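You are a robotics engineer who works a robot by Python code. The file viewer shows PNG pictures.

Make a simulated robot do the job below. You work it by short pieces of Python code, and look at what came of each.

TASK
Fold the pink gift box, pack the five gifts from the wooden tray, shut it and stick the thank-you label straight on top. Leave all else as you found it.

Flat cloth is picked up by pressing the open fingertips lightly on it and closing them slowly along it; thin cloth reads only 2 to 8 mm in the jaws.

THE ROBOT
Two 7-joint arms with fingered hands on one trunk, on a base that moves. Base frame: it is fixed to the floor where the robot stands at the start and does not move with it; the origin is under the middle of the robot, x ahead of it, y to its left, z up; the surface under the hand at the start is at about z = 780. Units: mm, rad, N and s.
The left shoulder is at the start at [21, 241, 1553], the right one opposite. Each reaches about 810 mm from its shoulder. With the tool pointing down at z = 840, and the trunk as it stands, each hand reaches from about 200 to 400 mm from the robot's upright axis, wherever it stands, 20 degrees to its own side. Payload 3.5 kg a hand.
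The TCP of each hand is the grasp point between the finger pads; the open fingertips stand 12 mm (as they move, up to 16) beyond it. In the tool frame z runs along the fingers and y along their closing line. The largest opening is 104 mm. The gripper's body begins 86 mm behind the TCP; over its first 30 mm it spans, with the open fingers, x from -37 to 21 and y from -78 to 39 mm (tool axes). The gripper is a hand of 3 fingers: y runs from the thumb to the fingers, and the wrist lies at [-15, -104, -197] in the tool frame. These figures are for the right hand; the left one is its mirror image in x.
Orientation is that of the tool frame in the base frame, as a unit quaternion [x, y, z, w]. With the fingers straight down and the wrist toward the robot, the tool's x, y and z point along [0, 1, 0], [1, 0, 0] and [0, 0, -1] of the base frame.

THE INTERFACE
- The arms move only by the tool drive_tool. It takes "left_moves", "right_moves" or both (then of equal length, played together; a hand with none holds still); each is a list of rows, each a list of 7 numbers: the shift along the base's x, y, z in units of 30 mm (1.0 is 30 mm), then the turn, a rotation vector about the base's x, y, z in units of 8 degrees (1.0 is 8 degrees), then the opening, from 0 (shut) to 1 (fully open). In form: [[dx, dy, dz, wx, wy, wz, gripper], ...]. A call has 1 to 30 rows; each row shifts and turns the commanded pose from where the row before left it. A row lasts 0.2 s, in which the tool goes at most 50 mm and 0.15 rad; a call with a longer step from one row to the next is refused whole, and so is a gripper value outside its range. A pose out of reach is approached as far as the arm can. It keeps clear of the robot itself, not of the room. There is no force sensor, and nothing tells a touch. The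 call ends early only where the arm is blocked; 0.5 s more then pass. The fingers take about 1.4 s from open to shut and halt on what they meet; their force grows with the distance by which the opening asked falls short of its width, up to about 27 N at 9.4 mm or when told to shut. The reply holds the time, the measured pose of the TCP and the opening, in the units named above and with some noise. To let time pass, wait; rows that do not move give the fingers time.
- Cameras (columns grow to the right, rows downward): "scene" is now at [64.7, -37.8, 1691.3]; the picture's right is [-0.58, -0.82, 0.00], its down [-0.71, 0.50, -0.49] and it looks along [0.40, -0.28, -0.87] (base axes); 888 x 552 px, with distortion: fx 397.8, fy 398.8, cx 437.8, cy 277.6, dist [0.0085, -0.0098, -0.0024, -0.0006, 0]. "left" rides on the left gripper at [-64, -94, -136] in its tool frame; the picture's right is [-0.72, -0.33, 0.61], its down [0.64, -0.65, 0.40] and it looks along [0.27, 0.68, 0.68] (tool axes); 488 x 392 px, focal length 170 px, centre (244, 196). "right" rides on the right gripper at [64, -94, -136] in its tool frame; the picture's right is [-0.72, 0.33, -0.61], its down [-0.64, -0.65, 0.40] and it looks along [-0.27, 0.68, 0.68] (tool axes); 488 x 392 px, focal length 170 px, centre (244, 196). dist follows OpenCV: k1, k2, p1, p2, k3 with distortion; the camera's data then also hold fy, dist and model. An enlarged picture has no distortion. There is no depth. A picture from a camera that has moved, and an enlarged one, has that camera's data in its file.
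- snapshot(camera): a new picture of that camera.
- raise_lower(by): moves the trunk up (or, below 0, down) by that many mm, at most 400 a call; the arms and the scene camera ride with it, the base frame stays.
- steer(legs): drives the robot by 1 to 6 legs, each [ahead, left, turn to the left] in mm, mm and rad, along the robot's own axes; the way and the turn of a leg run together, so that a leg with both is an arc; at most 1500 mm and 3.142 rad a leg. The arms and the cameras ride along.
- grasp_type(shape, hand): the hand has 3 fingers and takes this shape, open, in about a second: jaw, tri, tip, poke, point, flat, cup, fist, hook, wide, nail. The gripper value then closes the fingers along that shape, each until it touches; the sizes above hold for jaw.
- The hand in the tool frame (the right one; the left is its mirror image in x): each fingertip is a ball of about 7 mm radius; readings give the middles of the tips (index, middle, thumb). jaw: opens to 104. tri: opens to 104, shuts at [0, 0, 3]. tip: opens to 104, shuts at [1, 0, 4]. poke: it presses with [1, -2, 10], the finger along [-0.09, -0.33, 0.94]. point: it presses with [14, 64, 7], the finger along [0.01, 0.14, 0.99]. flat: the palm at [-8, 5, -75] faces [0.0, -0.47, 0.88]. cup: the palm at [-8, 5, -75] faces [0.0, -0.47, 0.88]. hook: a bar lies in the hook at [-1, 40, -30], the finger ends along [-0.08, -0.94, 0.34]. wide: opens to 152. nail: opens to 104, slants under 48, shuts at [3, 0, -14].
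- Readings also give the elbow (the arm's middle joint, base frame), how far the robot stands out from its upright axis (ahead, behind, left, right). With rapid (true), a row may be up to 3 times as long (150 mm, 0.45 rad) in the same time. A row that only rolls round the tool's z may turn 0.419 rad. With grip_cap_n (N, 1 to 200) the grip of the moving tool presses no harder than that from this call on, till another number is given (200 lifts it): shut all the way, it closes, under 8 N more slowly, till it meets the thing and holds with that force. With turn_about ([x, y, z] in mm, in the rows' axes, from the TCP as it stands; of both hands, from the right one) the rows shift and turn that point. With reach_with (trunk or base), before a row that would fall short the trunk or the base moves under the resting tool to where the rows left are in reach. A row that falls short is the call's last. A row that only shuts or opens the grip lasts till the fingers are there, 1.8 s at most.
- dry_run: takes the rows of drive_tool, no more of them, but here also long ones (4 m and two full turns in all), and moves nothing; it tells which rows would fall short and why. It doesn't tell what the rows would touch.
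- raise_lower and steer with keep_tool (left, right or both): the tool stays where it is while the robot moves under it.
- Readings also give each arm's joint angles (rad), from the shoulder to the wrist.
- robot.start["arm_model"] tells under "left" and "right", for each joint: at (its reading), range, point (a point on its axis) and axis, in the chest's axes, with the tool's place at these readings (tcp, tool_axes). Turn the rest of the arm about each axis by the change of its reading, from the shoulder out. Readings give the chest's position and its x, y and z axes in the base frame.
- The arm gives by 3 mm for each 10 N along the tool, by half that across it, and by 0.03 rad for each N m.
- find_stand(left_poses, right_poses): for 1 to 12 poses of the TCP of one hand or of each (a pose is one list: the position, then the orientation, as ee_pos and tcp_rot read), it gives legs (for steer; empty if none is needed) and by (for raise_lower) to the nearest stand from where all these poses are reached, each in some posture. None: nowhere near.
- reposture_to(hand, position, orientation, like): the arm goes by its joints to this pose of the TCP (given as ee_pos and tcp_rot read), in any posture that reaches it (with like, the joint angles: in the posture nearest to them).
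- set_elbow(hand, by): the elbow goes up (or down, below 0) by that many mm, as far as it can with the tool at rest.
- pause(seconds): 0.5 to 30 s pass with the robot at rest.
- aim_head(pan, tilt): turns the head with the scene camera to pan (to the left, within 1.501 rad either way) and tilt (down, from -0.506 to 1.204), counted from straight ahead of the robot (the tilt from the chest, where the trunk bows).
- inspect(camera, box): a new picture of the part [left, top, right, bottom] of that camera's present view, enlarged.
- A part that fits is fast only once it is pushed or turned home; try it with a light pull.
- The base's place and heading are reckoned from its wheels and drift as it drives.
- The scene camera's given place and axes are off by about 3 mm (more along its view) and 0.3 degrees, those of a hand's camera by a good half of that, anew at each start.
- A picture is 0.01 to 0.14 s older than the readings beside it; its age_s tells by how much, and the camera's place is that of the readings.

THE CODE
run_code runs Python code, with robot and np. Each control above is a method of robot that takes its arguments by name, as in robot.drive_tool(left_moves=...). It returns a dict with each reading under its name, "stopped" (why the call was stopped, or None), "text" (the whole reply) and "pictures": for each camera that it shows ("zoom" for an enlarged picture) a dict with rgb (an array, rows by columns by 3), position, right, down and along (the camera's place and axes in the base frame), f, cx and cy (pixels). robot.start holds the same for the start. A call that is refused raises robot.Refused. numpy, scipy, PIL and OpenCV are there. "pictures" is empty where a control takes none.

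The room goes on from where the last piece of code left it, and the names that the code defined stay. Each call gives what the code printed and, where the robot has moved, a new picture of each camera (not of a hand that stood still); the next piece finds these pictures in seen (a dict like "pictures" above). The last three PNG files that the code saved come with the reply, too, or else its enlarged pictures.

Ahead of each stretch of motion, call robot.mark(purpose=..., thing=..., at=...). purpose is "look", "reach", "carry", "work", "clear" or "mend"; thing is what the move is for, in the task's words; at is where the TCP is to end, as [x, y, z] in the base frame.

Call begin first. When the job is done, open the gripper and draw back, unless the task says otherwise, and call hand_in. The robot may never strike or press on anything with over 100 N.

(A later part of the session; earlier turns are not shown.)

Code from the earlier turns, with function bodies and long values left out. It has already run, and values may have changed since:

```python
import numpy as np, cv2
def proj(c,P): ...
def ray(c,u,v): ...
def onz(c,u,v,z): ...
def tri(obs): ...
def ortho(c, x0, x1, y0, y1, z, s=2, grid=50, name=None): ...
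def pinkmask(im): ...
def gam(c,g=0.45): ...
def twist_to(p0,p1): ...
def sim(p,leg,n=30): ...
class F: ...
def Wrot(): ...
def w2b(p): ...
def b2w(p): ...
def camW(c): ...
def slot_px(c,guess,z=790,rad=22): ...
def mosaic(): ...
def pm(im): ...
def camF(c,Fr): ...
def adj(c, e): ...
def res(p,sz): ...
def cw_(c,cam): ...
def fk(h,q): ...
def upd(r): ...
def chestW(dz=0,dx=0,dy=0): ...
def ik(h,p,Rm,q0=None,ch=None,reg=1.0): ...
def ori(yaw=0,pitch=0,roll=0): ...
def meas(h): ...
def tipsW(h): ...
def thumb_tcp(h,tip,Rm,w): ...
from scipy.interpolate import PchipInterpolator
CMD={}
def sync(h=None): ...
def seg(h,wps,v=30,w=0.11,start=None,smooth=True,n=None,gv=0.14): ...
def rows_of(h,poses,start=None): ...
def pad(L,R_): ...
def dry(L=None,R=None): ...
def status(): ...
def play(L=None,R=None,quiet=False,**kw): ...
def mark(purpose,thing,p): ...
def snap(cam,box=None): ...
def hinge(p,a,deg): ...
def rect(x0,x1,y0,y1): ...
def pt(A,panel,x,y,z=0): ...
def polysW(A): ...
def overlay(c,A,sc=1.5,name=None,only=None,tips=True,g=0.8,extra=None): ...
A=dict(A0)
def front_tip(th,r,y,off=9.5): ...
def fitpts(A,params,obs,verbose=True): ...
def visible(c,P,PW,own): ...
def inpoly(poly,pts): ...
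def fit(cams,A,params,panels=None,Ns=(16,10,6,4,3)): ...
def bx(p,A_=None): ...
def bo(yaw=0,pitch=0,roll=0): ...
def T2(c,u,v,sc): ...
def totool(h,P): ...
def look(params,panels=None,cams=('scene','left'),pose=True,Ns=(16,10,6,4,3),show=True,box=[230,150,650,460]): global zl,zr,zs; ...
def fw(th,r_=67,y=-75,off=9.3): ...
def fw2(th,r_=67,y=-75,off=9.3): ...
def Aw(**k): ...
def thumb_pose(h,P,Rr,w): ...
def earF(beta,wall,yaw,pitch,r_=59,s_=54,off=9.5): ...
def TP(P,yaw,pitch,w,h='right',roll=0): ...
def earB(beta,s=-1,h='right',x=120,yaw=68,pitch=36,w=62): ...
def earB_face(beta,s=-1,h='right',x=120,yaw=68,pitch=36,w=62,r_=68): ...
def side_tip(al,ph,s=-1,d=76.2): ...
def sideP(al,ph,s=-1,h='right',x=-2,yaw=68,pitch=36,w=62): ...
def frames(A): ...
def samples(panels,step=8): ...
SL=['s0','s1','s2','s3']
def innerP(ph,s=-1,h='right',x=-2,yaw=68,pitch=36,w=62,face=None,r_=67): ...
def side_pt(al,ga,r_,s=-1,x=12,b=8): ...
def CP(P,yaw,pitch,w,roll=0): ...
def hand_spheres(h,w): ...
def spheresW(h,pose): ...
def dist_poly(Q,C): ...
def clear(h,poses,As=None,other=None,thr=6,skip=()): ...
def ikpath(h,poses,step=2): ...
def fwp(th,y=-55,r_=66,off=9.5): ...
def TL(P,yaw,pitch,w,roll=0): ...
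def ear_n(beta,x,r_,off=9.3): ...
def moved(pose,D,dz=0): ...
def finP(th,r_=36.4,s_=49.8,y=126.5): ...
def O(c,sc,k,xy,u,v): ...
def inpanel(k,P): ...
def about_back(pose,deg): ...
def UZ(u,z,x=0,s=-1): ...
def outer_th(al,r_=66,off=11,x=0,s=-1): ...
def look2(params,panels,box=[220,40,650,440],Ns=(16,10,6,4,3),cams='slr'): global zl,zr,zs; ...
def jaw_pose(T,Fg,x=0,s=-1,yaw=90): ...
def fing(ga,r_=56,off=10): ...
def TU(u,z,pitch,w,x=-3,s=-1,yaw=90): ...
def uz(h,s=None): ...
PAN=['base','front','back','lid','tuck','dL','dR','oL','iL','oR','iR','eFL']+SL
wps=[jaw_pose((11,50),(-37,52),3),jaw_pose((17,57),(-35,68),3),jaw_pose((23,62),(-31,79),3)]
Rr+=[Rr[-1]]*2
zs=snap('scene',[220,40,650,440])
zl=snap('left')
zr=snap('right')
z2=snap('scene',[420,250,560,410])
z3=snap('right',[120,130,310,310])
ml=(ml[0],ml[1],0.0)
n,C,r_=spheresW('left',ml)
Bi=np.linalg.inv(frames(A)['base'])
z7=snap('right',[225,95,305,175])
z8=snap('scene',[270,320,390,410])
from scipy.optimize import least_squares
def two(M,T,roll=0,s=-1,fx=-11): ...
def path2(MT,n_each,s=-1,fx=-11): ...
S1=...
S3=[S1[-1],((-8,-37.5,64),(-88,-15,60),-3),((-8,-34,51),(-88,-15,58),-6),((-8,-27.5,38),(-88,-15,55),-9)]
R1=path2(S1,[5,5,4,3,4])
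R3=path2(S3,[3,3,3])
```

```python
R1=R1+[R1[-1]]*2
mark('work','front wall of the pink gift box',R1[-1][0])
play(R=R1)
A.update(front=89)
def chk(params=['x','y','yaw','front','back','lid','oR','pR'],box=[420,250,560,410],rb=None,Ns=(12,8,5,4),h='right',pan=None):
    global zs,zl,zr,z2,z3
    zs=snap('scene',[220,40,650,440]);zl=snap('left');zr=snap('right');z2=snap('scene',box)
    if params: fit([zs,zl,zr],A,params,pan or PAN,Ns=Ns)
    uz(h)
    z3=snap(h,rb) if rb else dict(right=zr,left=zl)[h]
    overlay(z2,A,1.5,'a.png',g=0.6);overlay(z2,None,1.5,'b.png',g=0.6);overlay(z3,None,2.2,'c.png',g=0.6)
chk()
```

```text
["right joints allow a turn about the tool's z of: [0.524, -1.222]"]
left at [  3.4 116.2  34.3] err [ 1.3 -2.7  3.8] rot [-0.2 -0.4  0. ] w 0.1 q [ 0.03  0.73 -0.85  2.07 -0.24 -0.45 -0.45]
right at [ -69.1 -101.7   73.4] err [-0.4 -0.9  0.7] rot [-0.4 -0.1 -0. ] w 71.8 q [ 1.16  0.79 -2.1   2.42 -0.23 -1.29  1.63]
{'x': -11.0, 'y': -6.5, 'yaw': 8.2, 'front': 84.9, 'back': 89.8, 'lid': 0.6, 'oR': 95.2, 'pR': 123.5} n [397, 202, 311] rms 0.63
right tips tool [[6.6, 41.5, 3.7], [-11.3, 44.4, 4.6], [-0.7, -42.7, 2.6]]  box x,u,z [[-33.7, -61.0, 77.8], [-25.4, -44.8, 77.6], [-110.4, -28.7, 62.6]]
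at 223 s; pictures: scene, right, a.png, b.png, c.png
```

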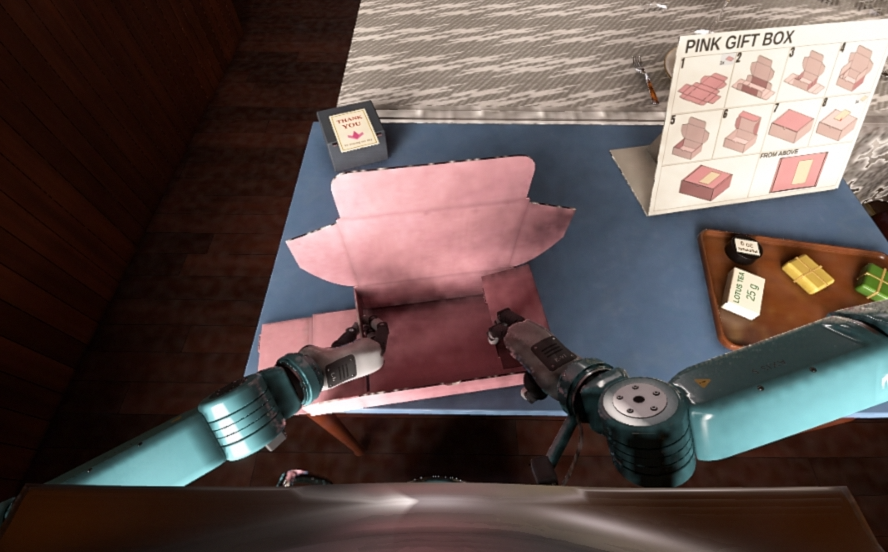

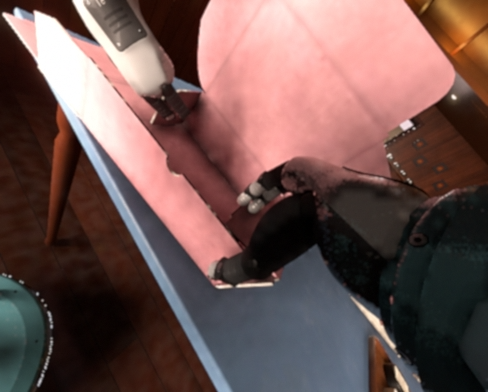

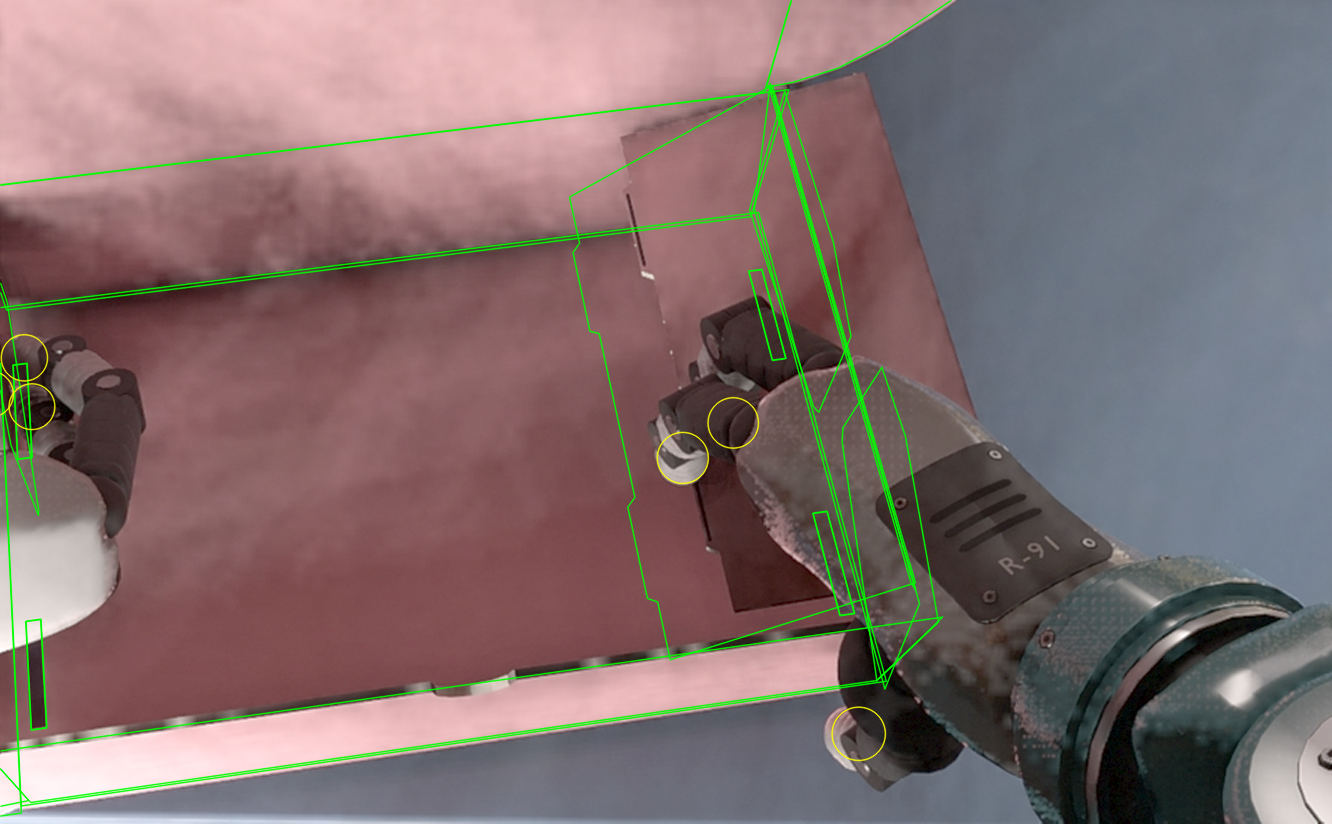

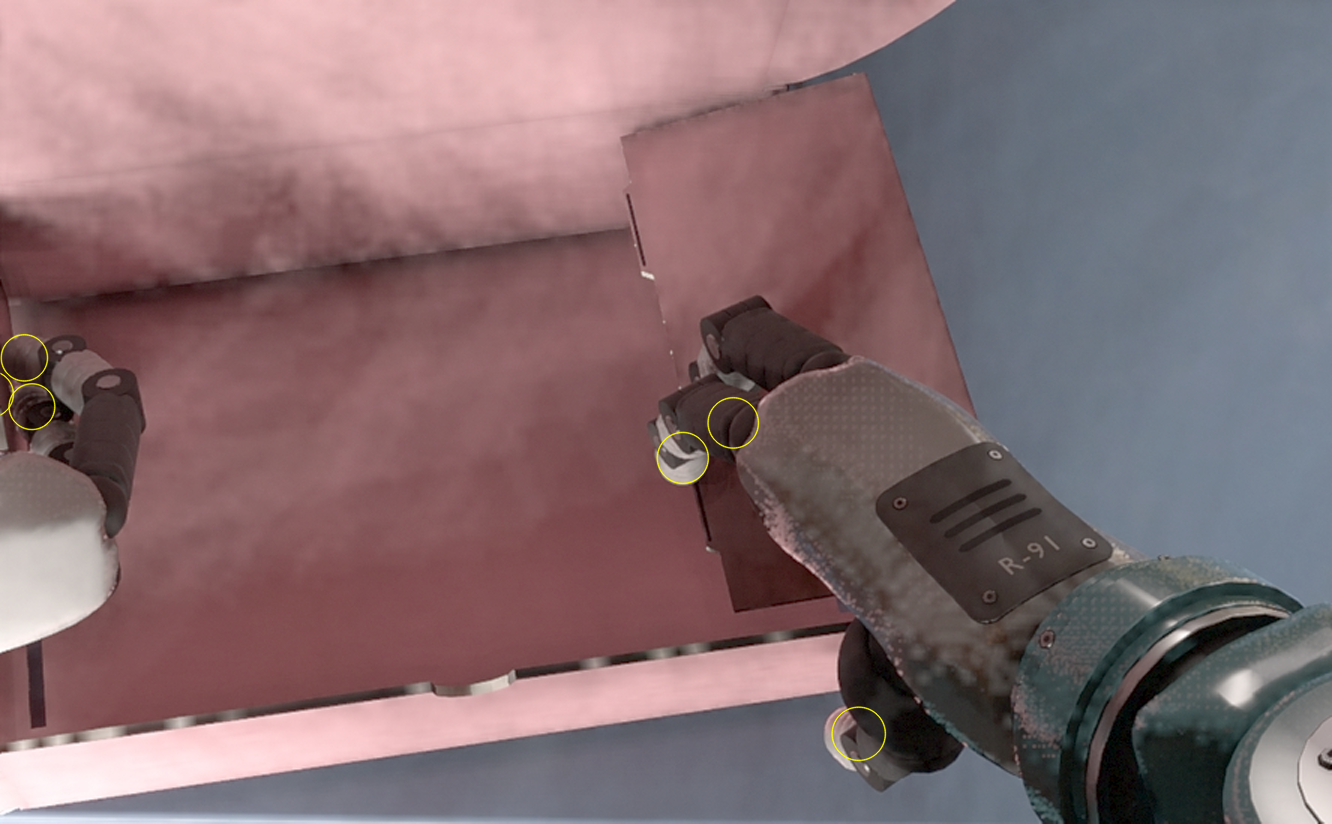

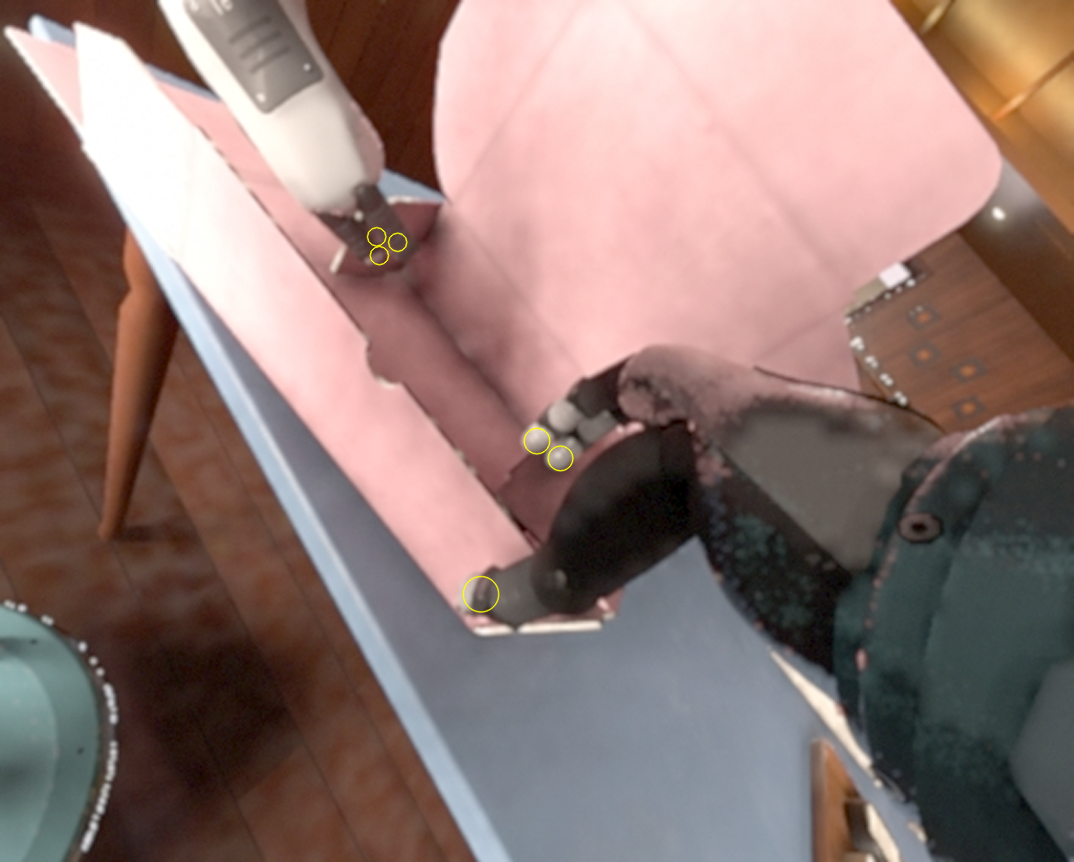

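```python
A.update(oR=74,pR=116,qR=-46)
fitpts(A,['oR','pR'],[O(z2,1.5,'iR',(76,-289.5),621,137),O(z2,1.5,'iR',(79,-213.3),860,73),O(z2,1.5,'iR',(-76,-289.5),735,611)])
fit([zs,zl,zr,z2],A,['x','y','yaw','front','back','lid','oR','pR'],PAN,Ns=(5,4,3))
fit([zs,zl,zr,z2],A,['x','y','yaw','z','roll','pitch','front','back','lid','oR','pR'],PAN,Ns=(4,3))
uz('right');uz('left')
z3=snap('right',[170,170,320,310])
overlay(z2,A,1.5,'a.png',g=0.6);overlay(zr,A,2.2,'b.png',g=0.8);overlay(z3,None,2.2,'c.png',g=0.6)
```

```text
{'oR': 75.7, 'pR': 113.5} [-0.5 -0.8  2.9  2.6 -1.1  1.4]
{'x': -11.3, 'y': -6.7, 'yaw': 8.4, 'front': 84.9, 'back': 89.5, 'lid': 0.9, 'oR': 75.1, 'pR': 111.3} n [409, 186, 298, 131] rms 0.49
{'x': -11.2, 'y': -6.7, 'yaw': 8.3, 'z': 0.6, 'roll': -0.1, 'pitch': -0.9, 'front': 86.0, 'back': 89.1, 'lid': 0.8, 'oR': 75.2, 'pR': 110.7} n [418, 190, 299, 131] rms 0.44
right tips tool [[6.6, 41.5, 3.7], [-11.3, 44.4, 4.6], [-0.7, -42.7, 2.6]]  box x,u,z [[-32.3, -61.0, 77.6], [-24.0, -44.8, 77.2], [-109.2, -28.9, 63.5]]
left tips tool [[-6.5, 4.0, 4.2], [10.7, 3.6, 4.0], [0.2, -7.6, 1.8]]  box x,u,z [[32.1, -12.5, 25.7], [41.9, -12.9, 39.8], [34.8, -1.1, 32.6]]
at 223 s; pictures: a.png, b.png, c.png
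```

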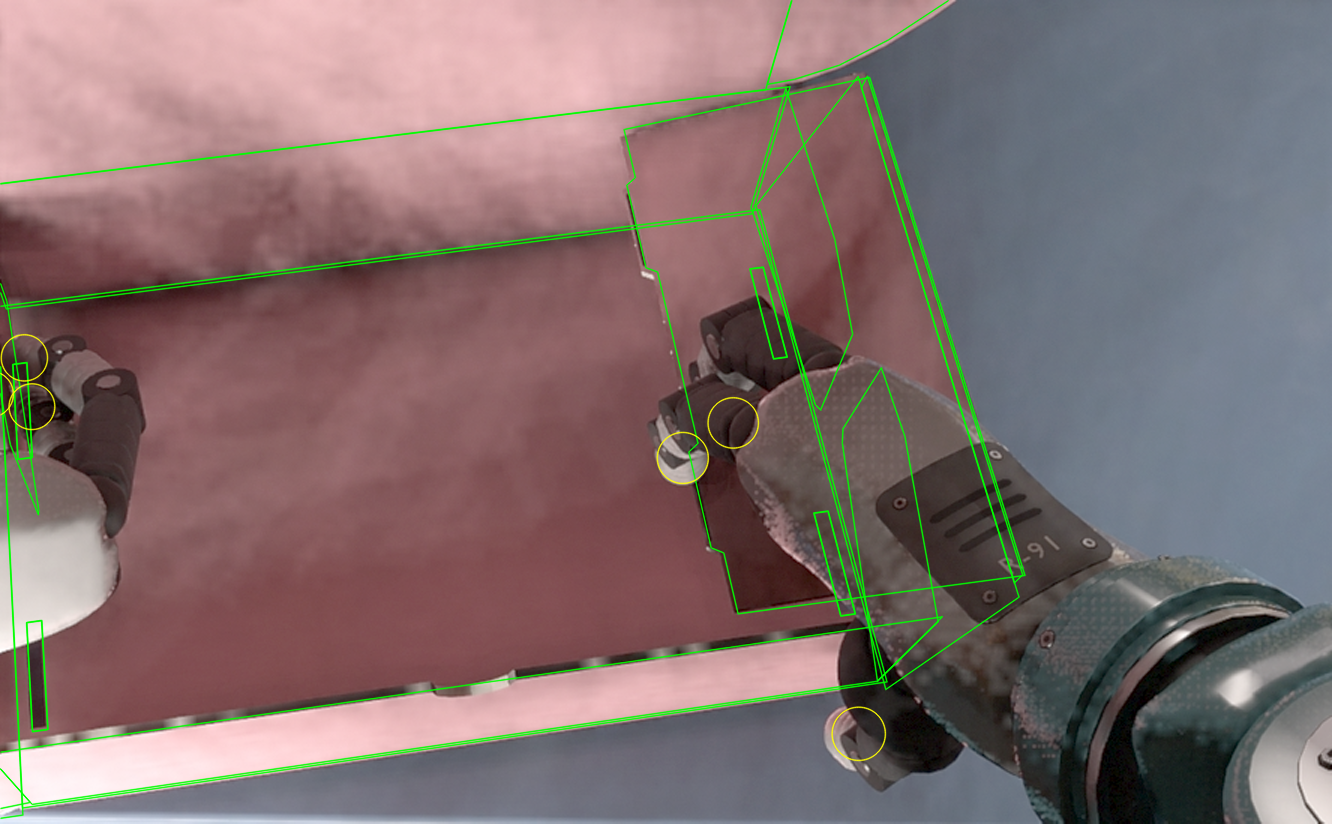

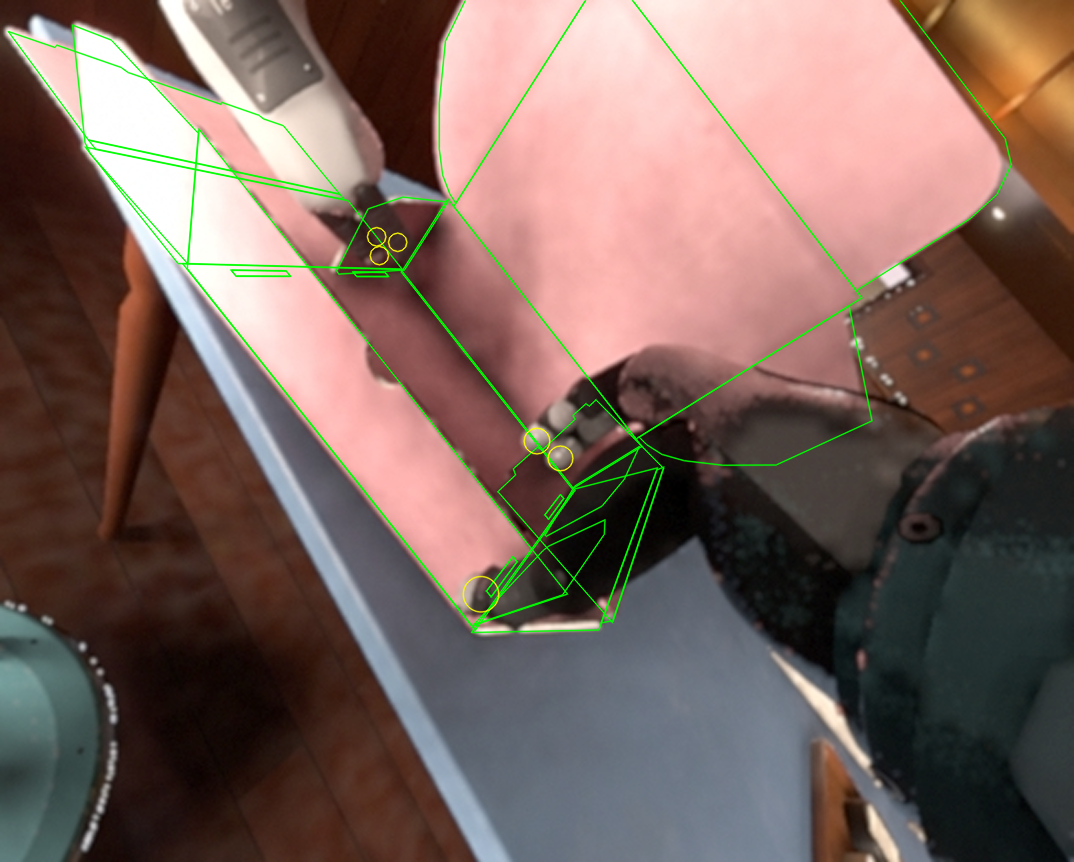

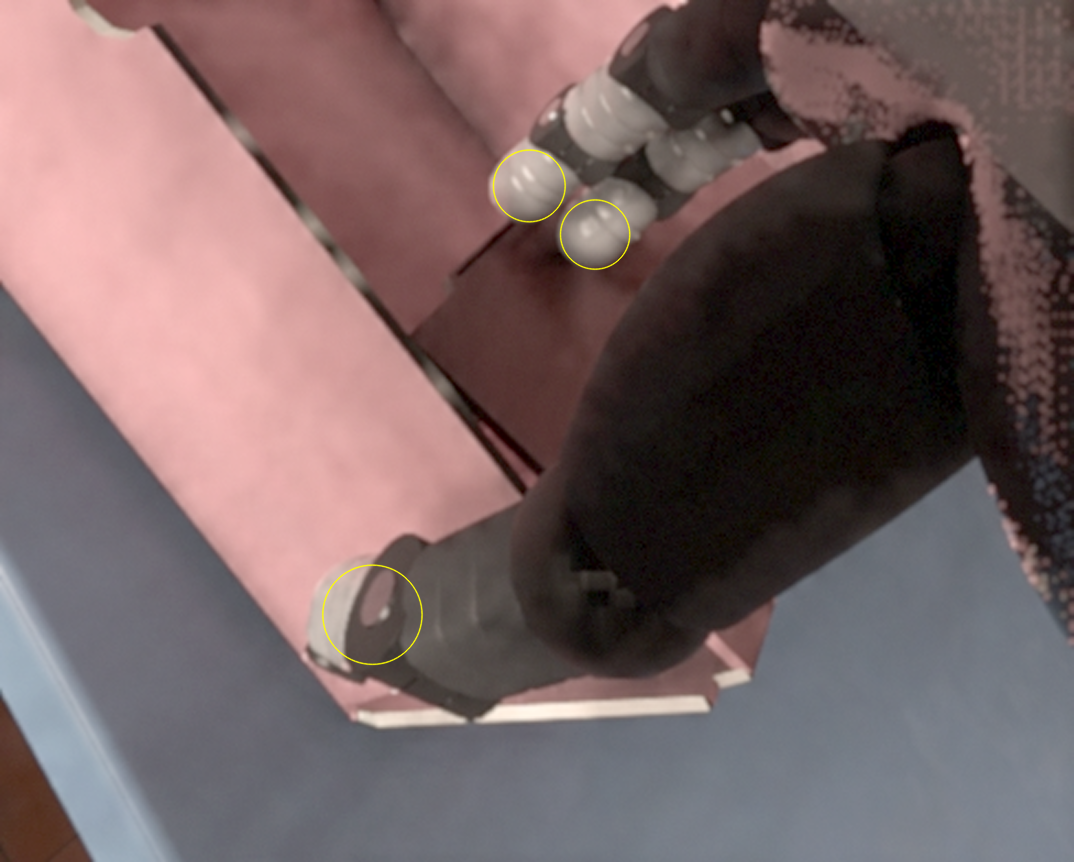

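```python
A.update(z=0,roll=0,pitch=0,front=85)
p0,R0,g0=CMD['right']
tgt=(p0+bo(0)@np.array([0,3,0.8]),R0,46/104)
Rr=seg('right',[tgt],n=5);Rr+=[Rr[-1]]*3
mark('work','front wall of the pink gift box',Rr[-1][0])
play(R=Rr)
chk(params=None,rb=[170,170,320,310])
fit([zs,zl,zr,z2],A,['x','y','yaw','front','back','lid'],['base','front','back','lid','tuck','dL','dR','oL','iL','eFL']+SL,Ns=(16,12,8,5,4))
fit([zs,zr,z2],A,['oR','pR'],['oR','iR'],Ns=(8,5,4,3));uz('right')
overlay(z2,A,1.5,'a.png',g=0.6)
```

```text
["right joints allow a turn about the tool's z of: [0.524, -1.222]"]
left at [  3.1 116.   34.2] err [ 1.1 -2.9  3.7] rot [-0.2 -0.4 -0. ] w 0.1 q [ 0.03  0.73 -0.85  2.07 -0.24 -0.45 -0.45]
right at [-64.1 -99.7  74.4] err [1.7 0.7 2.5] rot [-0.1 -0.7  0.2] w 47.3 q [ 1.17  0.79 -2.09  2.41 -0.24 -1.28  1.63]
right tips tool [[5.5, 29.9, 3.9], [-11.5, 29.8, 4.3], [0.0, -30.8, 3.3]]  box x,u,z [[-38.8, -58.1, 76.7], [-33.6, -41.9, 76.4], [-93.7, -34.5, 64.8]]
{'x': -13.2, 'y': -8.5, 'yaw': 7.5, 'front': 91.0, 'back': 89.4, 'lid': 0.9} n [384, 174, 286, 114] rms 0.58
{'oR': 75.6, 'pR': 108.5} n [29, 13, 22] rms 0.25
right tips tool [[5.5, 29.9, 3.9], [-11.5, 29.8, 4.3], [0.0, -30.8, 3.3]]  box x,u,z [[-35.6, -59.1, 76.7], [-30.1, -42.9, 76.4], [-90.1, -34.7, 64.8]]
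at 227 s; pictures: scene, right, b.png, c.png, a.png
```

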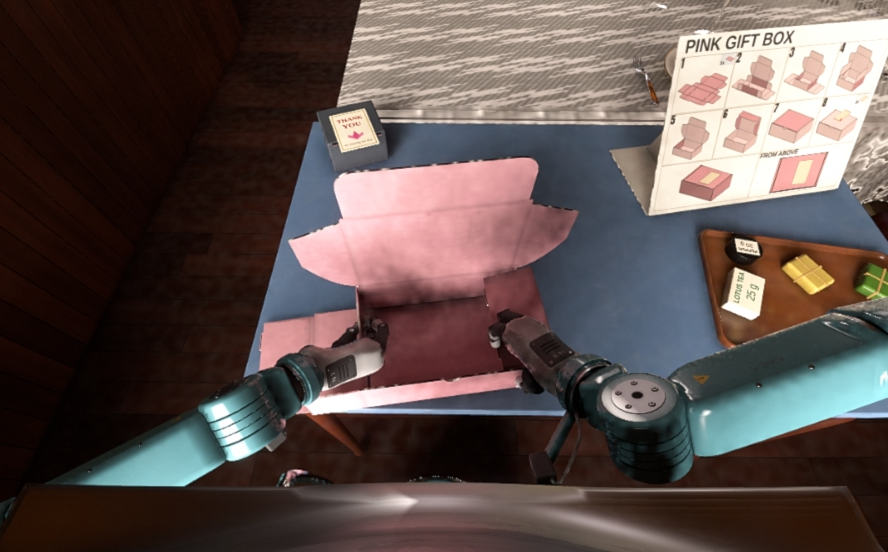

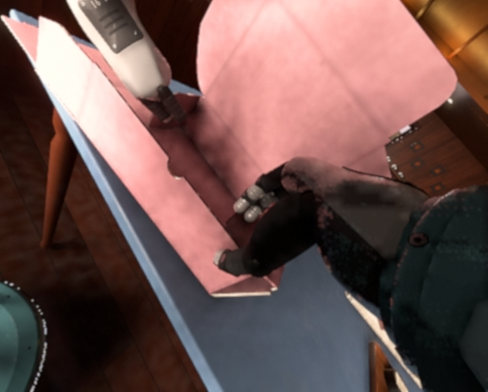

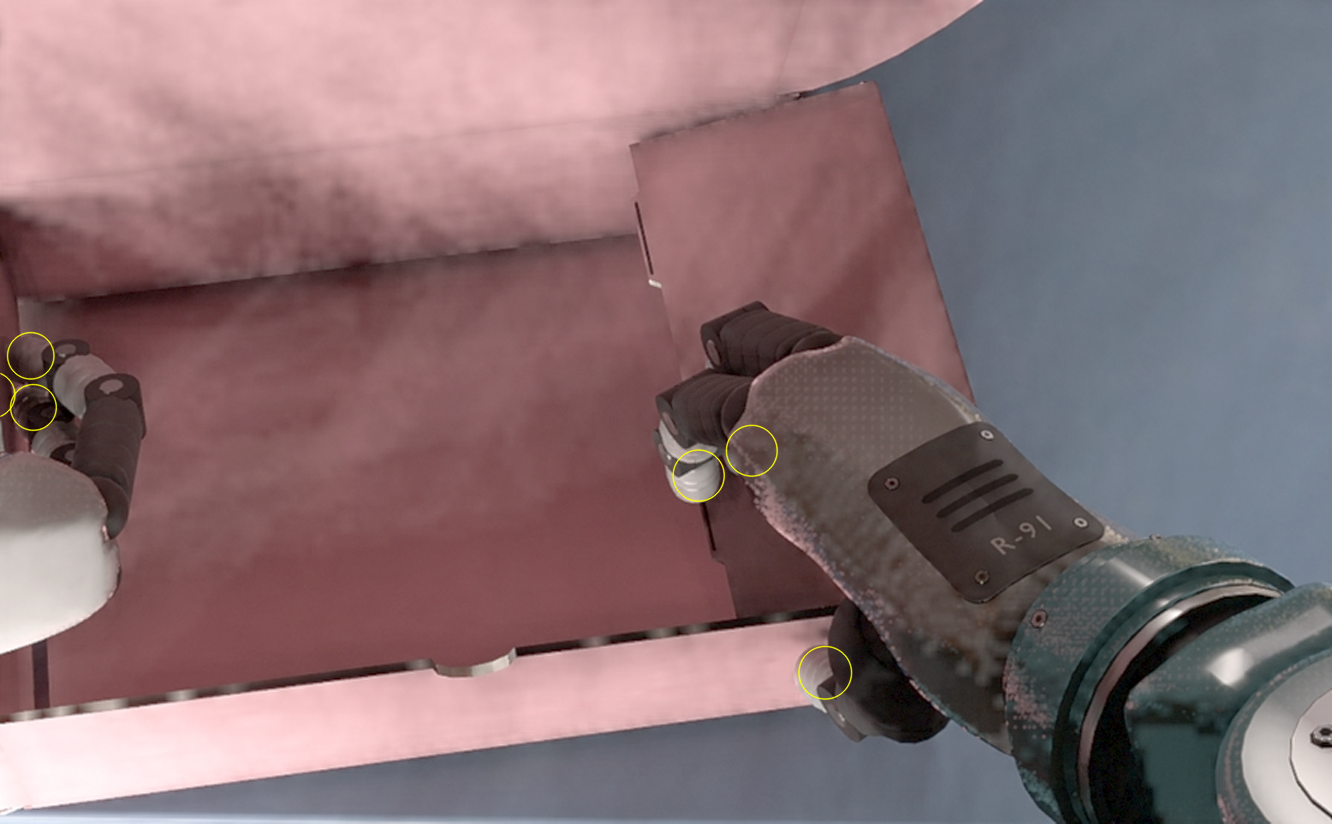

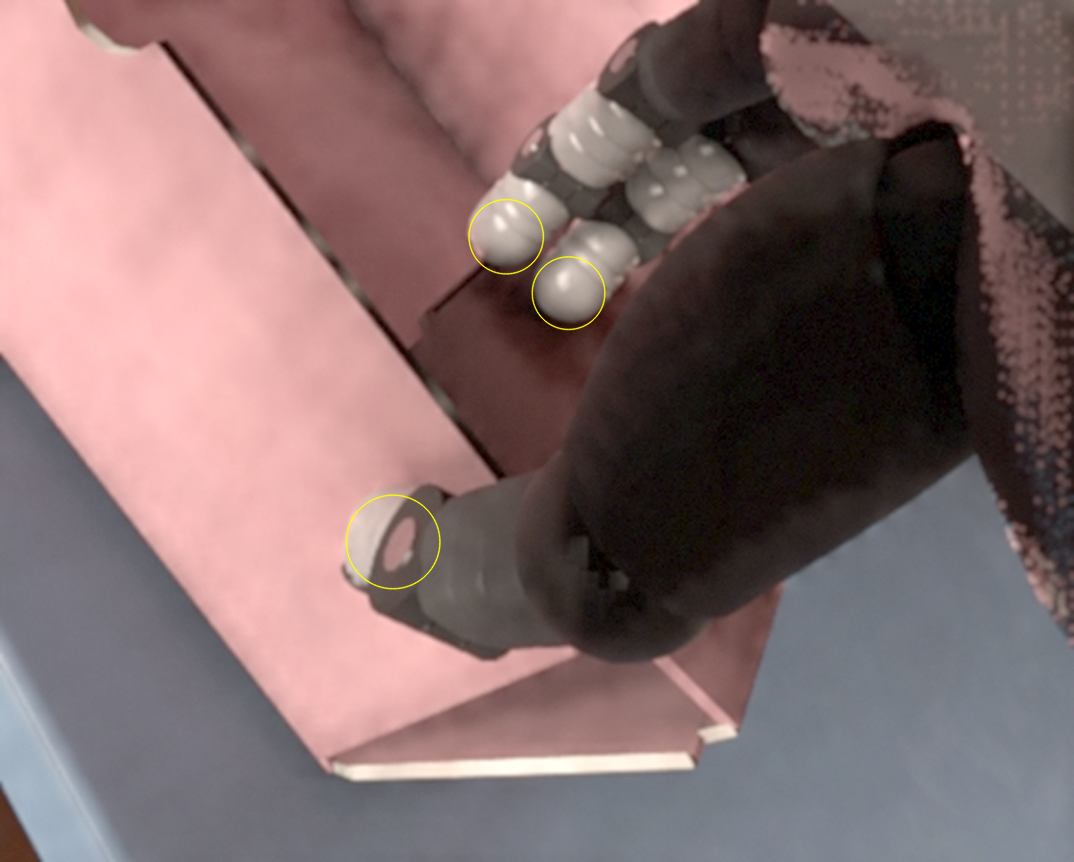

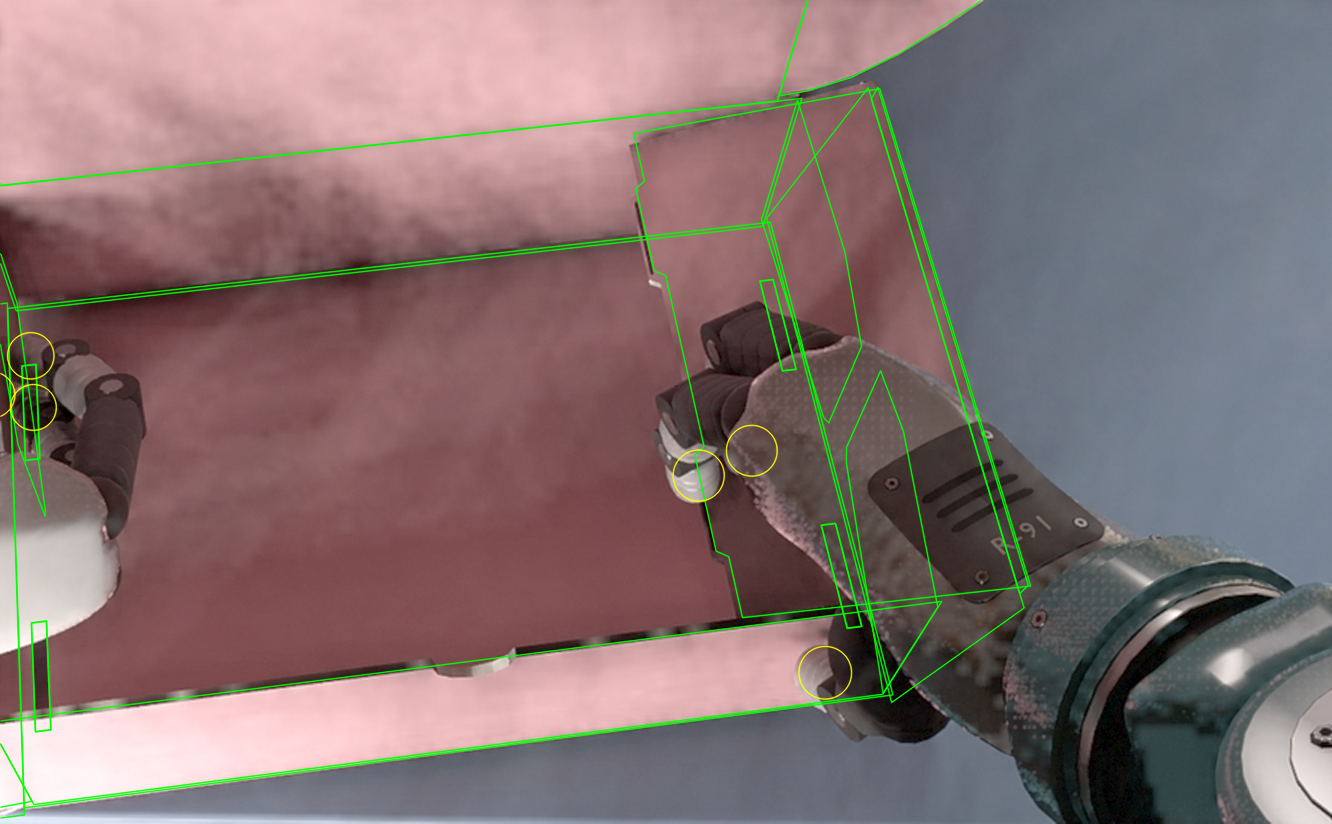

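```python
def cmd_uz(h='right'):
    p,Rm,g=CMD[h];w=g*104;m=1 if h=='right' else -1;Bi=np.linalg.inv(frames(A)['base'])
    out=[]
    for t in ([m*-11,w/2+7,3.3],[0,-(w/2+7.3),2.5]):
        P=(Bi@np.r_[p+Rm@np.array(t),1])[:3];out.append((P[0],-m*P[1]-128,P[2]))
    print('cmd M,T',np.round(out,1).tolist());return out
M0,T0=cmd_uz()
K=[(M0,T0,0),((M0[0],-49,74),(T0[0],T0[1]-3,63),0),((M0[0],-53,66.5),(T0[0],T0[1]-5,60),0)]
for m,t,r in K: p=two(m,t,r);print(two.last)
Rr=path2(K,[3,3]);Rr=[(p,R_,CMD['right'][2]) for p,R_,g in Rr];Rr+=[Rr[-1]]
mark('work','right side wall of the pink gift box',Rr[-1][0])
play(R=Rr)
A.update(oR=83,pR=118)
BODY=['base','front','back','lid','tuck','dL','dR','oL','iL','eFL']+SL
def chk2(rb=[170,170,320,310],side=True):
    chk(params=None,rb=rb)
    fit([zs,zl,zr,z2],A,['x','y','yaw','front','back','lid'],BODY,Ns=(12,8,5,4))
    if side: fit([zs,zr,z2],A,['oR','pR'],['oR','iR'],Ns=(12,8,5,4,3))
    uz('right');overlay(z2,A,1.5,'a.png',g=0.6)
chk2()
```

```text
cmd M,T [[-32.1, -42.8, 74.5], [-91.8, -34.5, 63.5]]
[18.5 11.3 46. ]
[21.4 11.2 46.5]
[23.1  6.9 46.3]
["right joints allow a turn about the tool's z of: [0.698, -1.047]"]
left at [  3.  115.9  34.1] err [ 1.  -3.   3.6] rot [-0.2 -0.4  0. ] w 0.1 q [ 0.03  0.73 -0.85  2.07 -0.24 -0.45 -0.45]
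right at [-65.5 -93.1  73.3] err [ 1.4 -0.1  7.2] rot [ 0.  -1.5  0.1] w 46.2 q [ 1.22  0.77 -2.09  2.4  -0.11 -1.21  1.56]
right tips tool [[5.5, 29.9, 3.9], [-10.1, 26.6, 1.7], [0.0, -30.8, 3.3]]  box x,u,z [[-37.3, -67.9, 73.7], [-34.5, -52.2, 75.6], [-90.4, -39.1, 65.6]]
{'x': -13.3, 'y': -8.6, 'yaw': 7.4, 'front': 91.0, 'back': 89.2, 'lid': 1.3} n [381, 174, 296, 110] rms 0.55
{'oR': 76.2, 'pR': 109.3} n [34, 15, 22] rms 0.33
right tips tool [[5.5, 29.9, 3.9], [-10.1, 26.6, 1.7], [0.0, -30.8, 3.3]]  box x,u,z [[-37.1, -67.9, 73.7], [-34.3, -52.2, 75.6], [-90.2, -39.0, 65.6]]
at 229 s; pictures: scene, right, b.png, c.png, a.png
```

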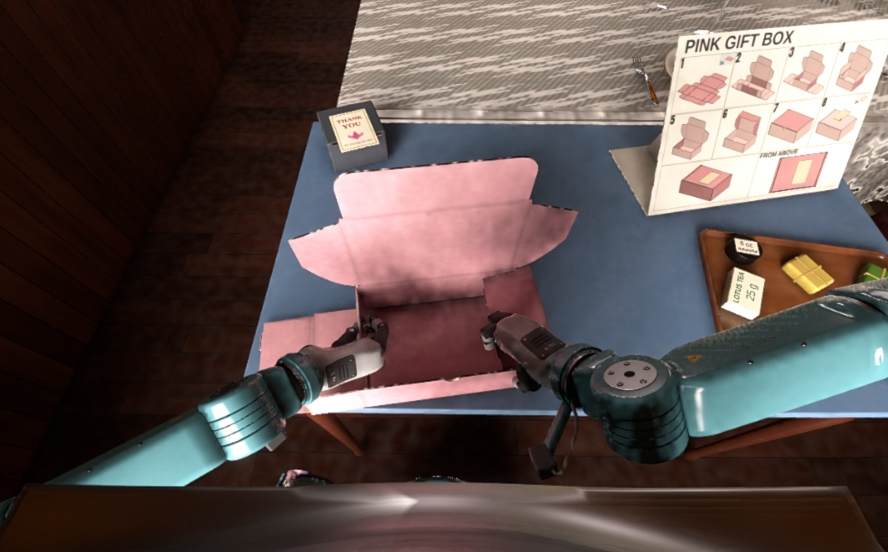

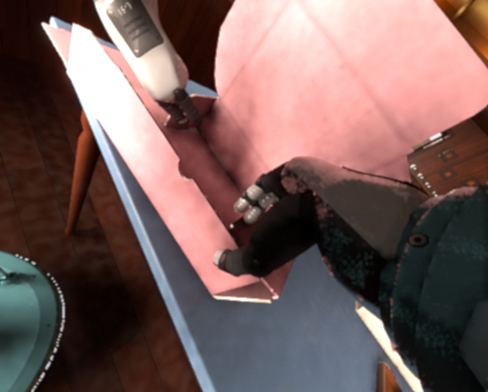

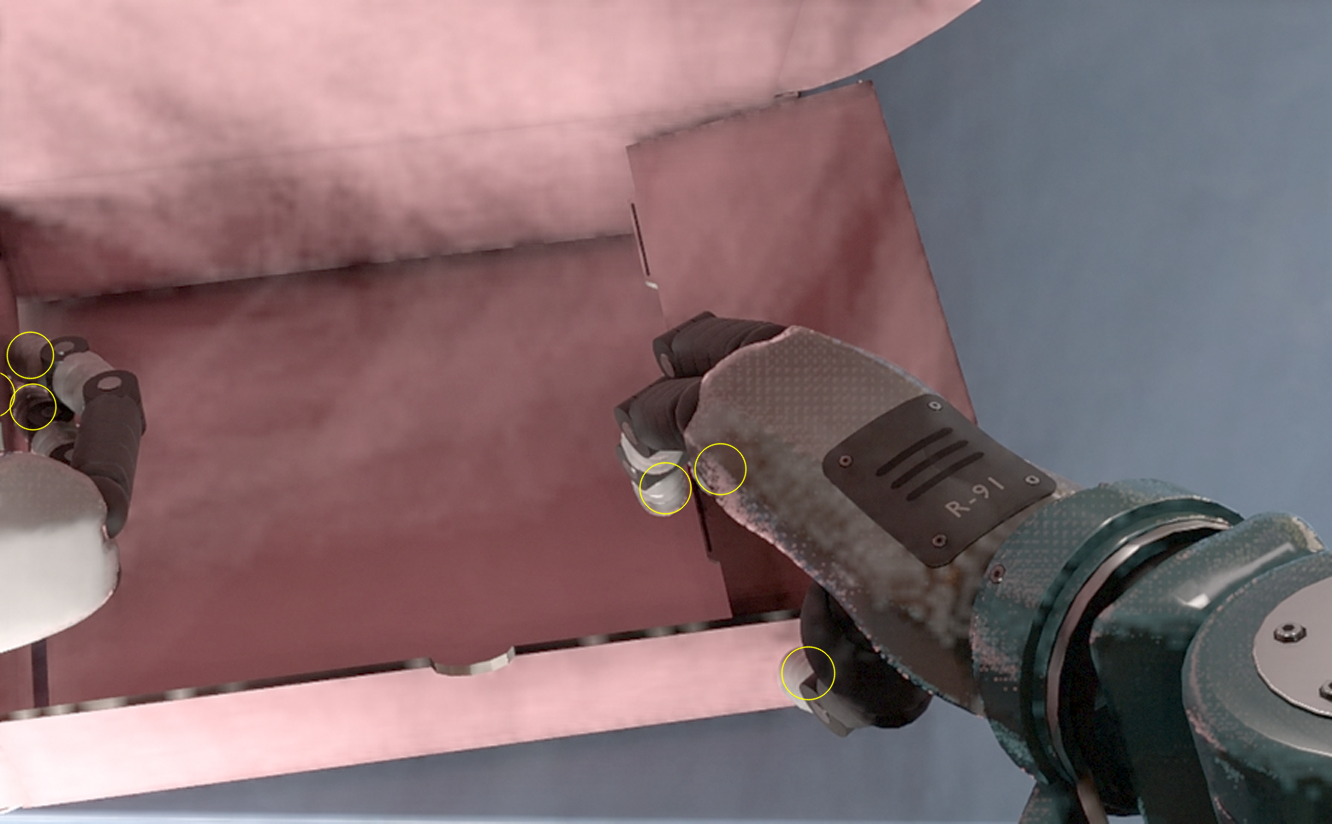

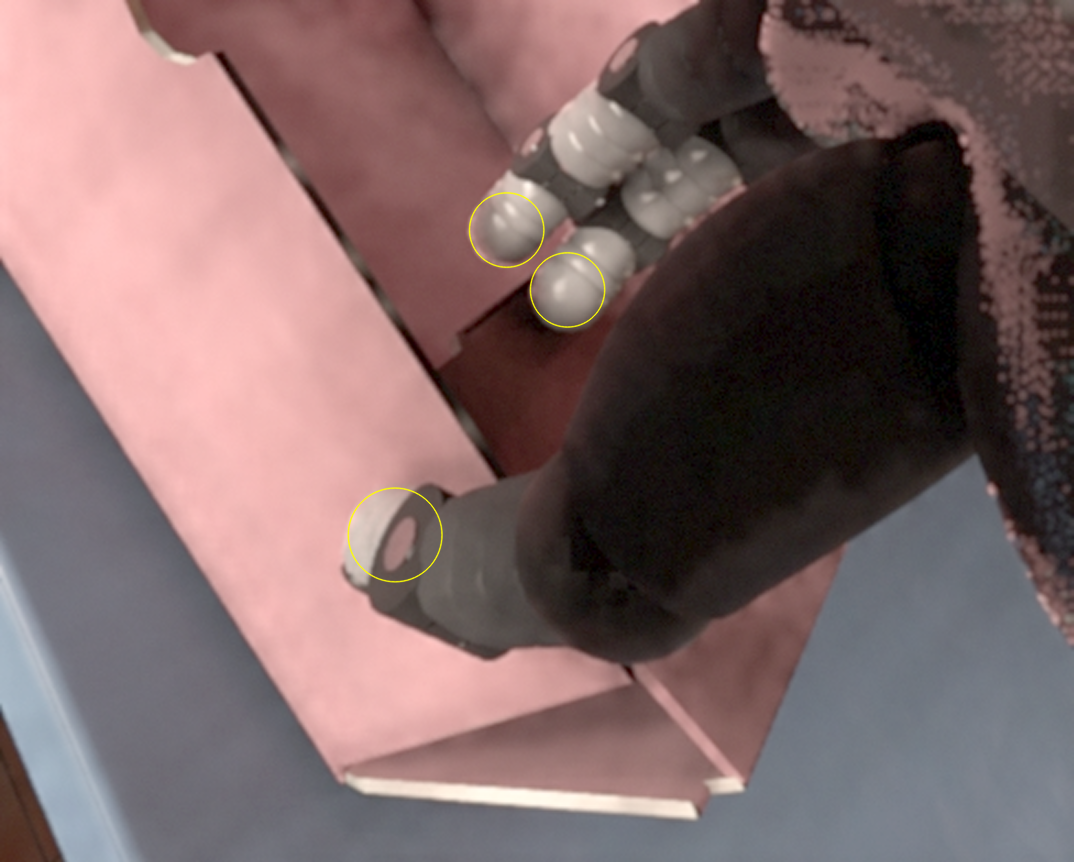

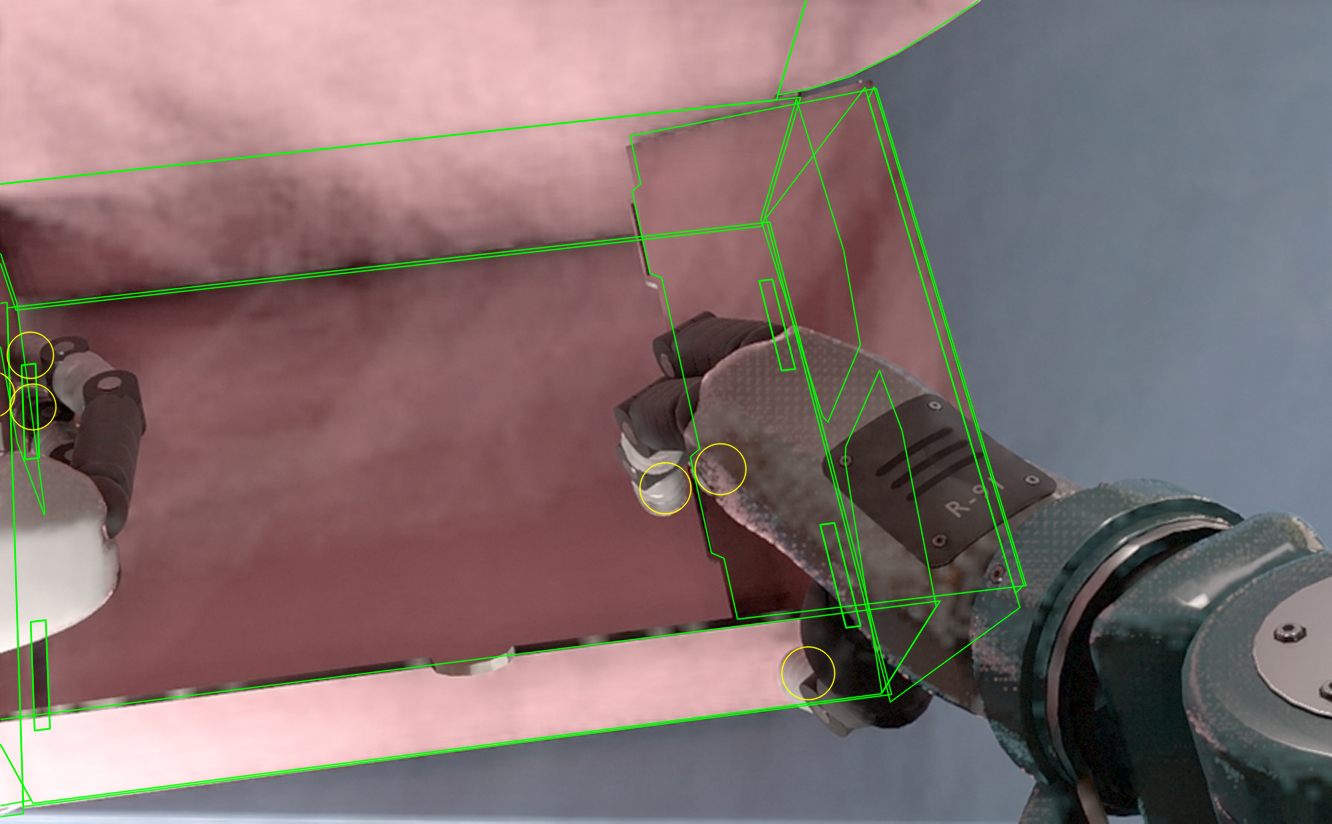

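```python
A.update(oR=76,pR=115,qR=-46,front=89)
M0,T0=cmd_uz()
K=[(M0,T0,0),((-28,-44,73.3),(-105,-26,62),0),((-21,-36,75.3),(-110,10,63),0),((-12,-32,76),(-86,40,63),0),((-3,-30,76.4),(-40,40,62),0),((3,-30,76.4),(-8,32,62),0)]
for m,t,r in K: p=two(m,t,r);print(two.last)
def lead(P,k=1.5):
    g=np.array([p[2] for p in P]);n=len(P);g2=np.interp(np.arange(n)+k,np.arange(n),g);return [(p[0],p[1],float(x)) for p,x in zip(P,g2)]
Rr=path2(K,[4,4,4,4,4])
clear('right',Rr,skip=('iR',),thr=8)
Rr=lead(Rr);Rr+=[Rr[-1]]*2
mark('work','right side wall of the pink gift box',Rr[-1][0])
play(R=Rr)
chk2(rb=[120,130,310,310])
```

```text
cmd M,T [[-32.0, -53.0, 66.5], [-91.4, -39.5, 60.0]]
[23.2  6.9 46. ]
[21.2  8.8 64.8]
[33.6  7.5 86. ]
[50.3  7.7 89.2]
[70.1 11.  65.4]
[90.  13.8 49.3]
clear right 20 {'front': (4.6, 'thumb', 0), 'oR': (6.9, 'thumb', 19)}
["right joints allow a turn about the tool's z of: [3.316, -4.363]"]
left at [  2.9 115.9  34.1] err [ 0.9 -3.   3.6] rot [-0.1 -0.3 -0. ] w 0.1 q [ 0.03  0.73 -0.85  2.08 -0.24 -0.45 -0.45]
right at [  -5.2 -140.    76.9] err [-0.6 -2.   4.8] rot [ 0.7 -0.2  0.1] w 49.4 q [ 1.72  0.75 -2.44  1.74 -0.07  0.51  1.04]
right tips tool [[5.9, 31.8, 3.7], [-11.1, 31.3, 3.9], [-0.1, -33.1, 2.8]]  box x,u,z [[-14.8, -28.3, 81.2], [2.2, -27.9, 81.0], [-8.6, 34.8, 65.9]]
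{'x': -12.9, 'y': -8.8, 'yaw': 7.7, 'front': 91.2, 'back': 89.5, 'lid': 0.8} n [395, 191, 258, 113] rms 0.85
{'oR': 76.9, 'pR': 107.0} n [45, 32, 27] rms 0.52
right tips tool [[5.9, 31.8, 3.7], [-11.1, 31.3, 3.9], [-0.1, -33.1, 2.8]]  box x,u,z [[-15.6, -28.6, 81.2], [1.4, -28.2, 81.0], [-9.7, 34.4, 65.9]]
at 234 s; pictures: scene, right, b.png, c.png, a.png
```

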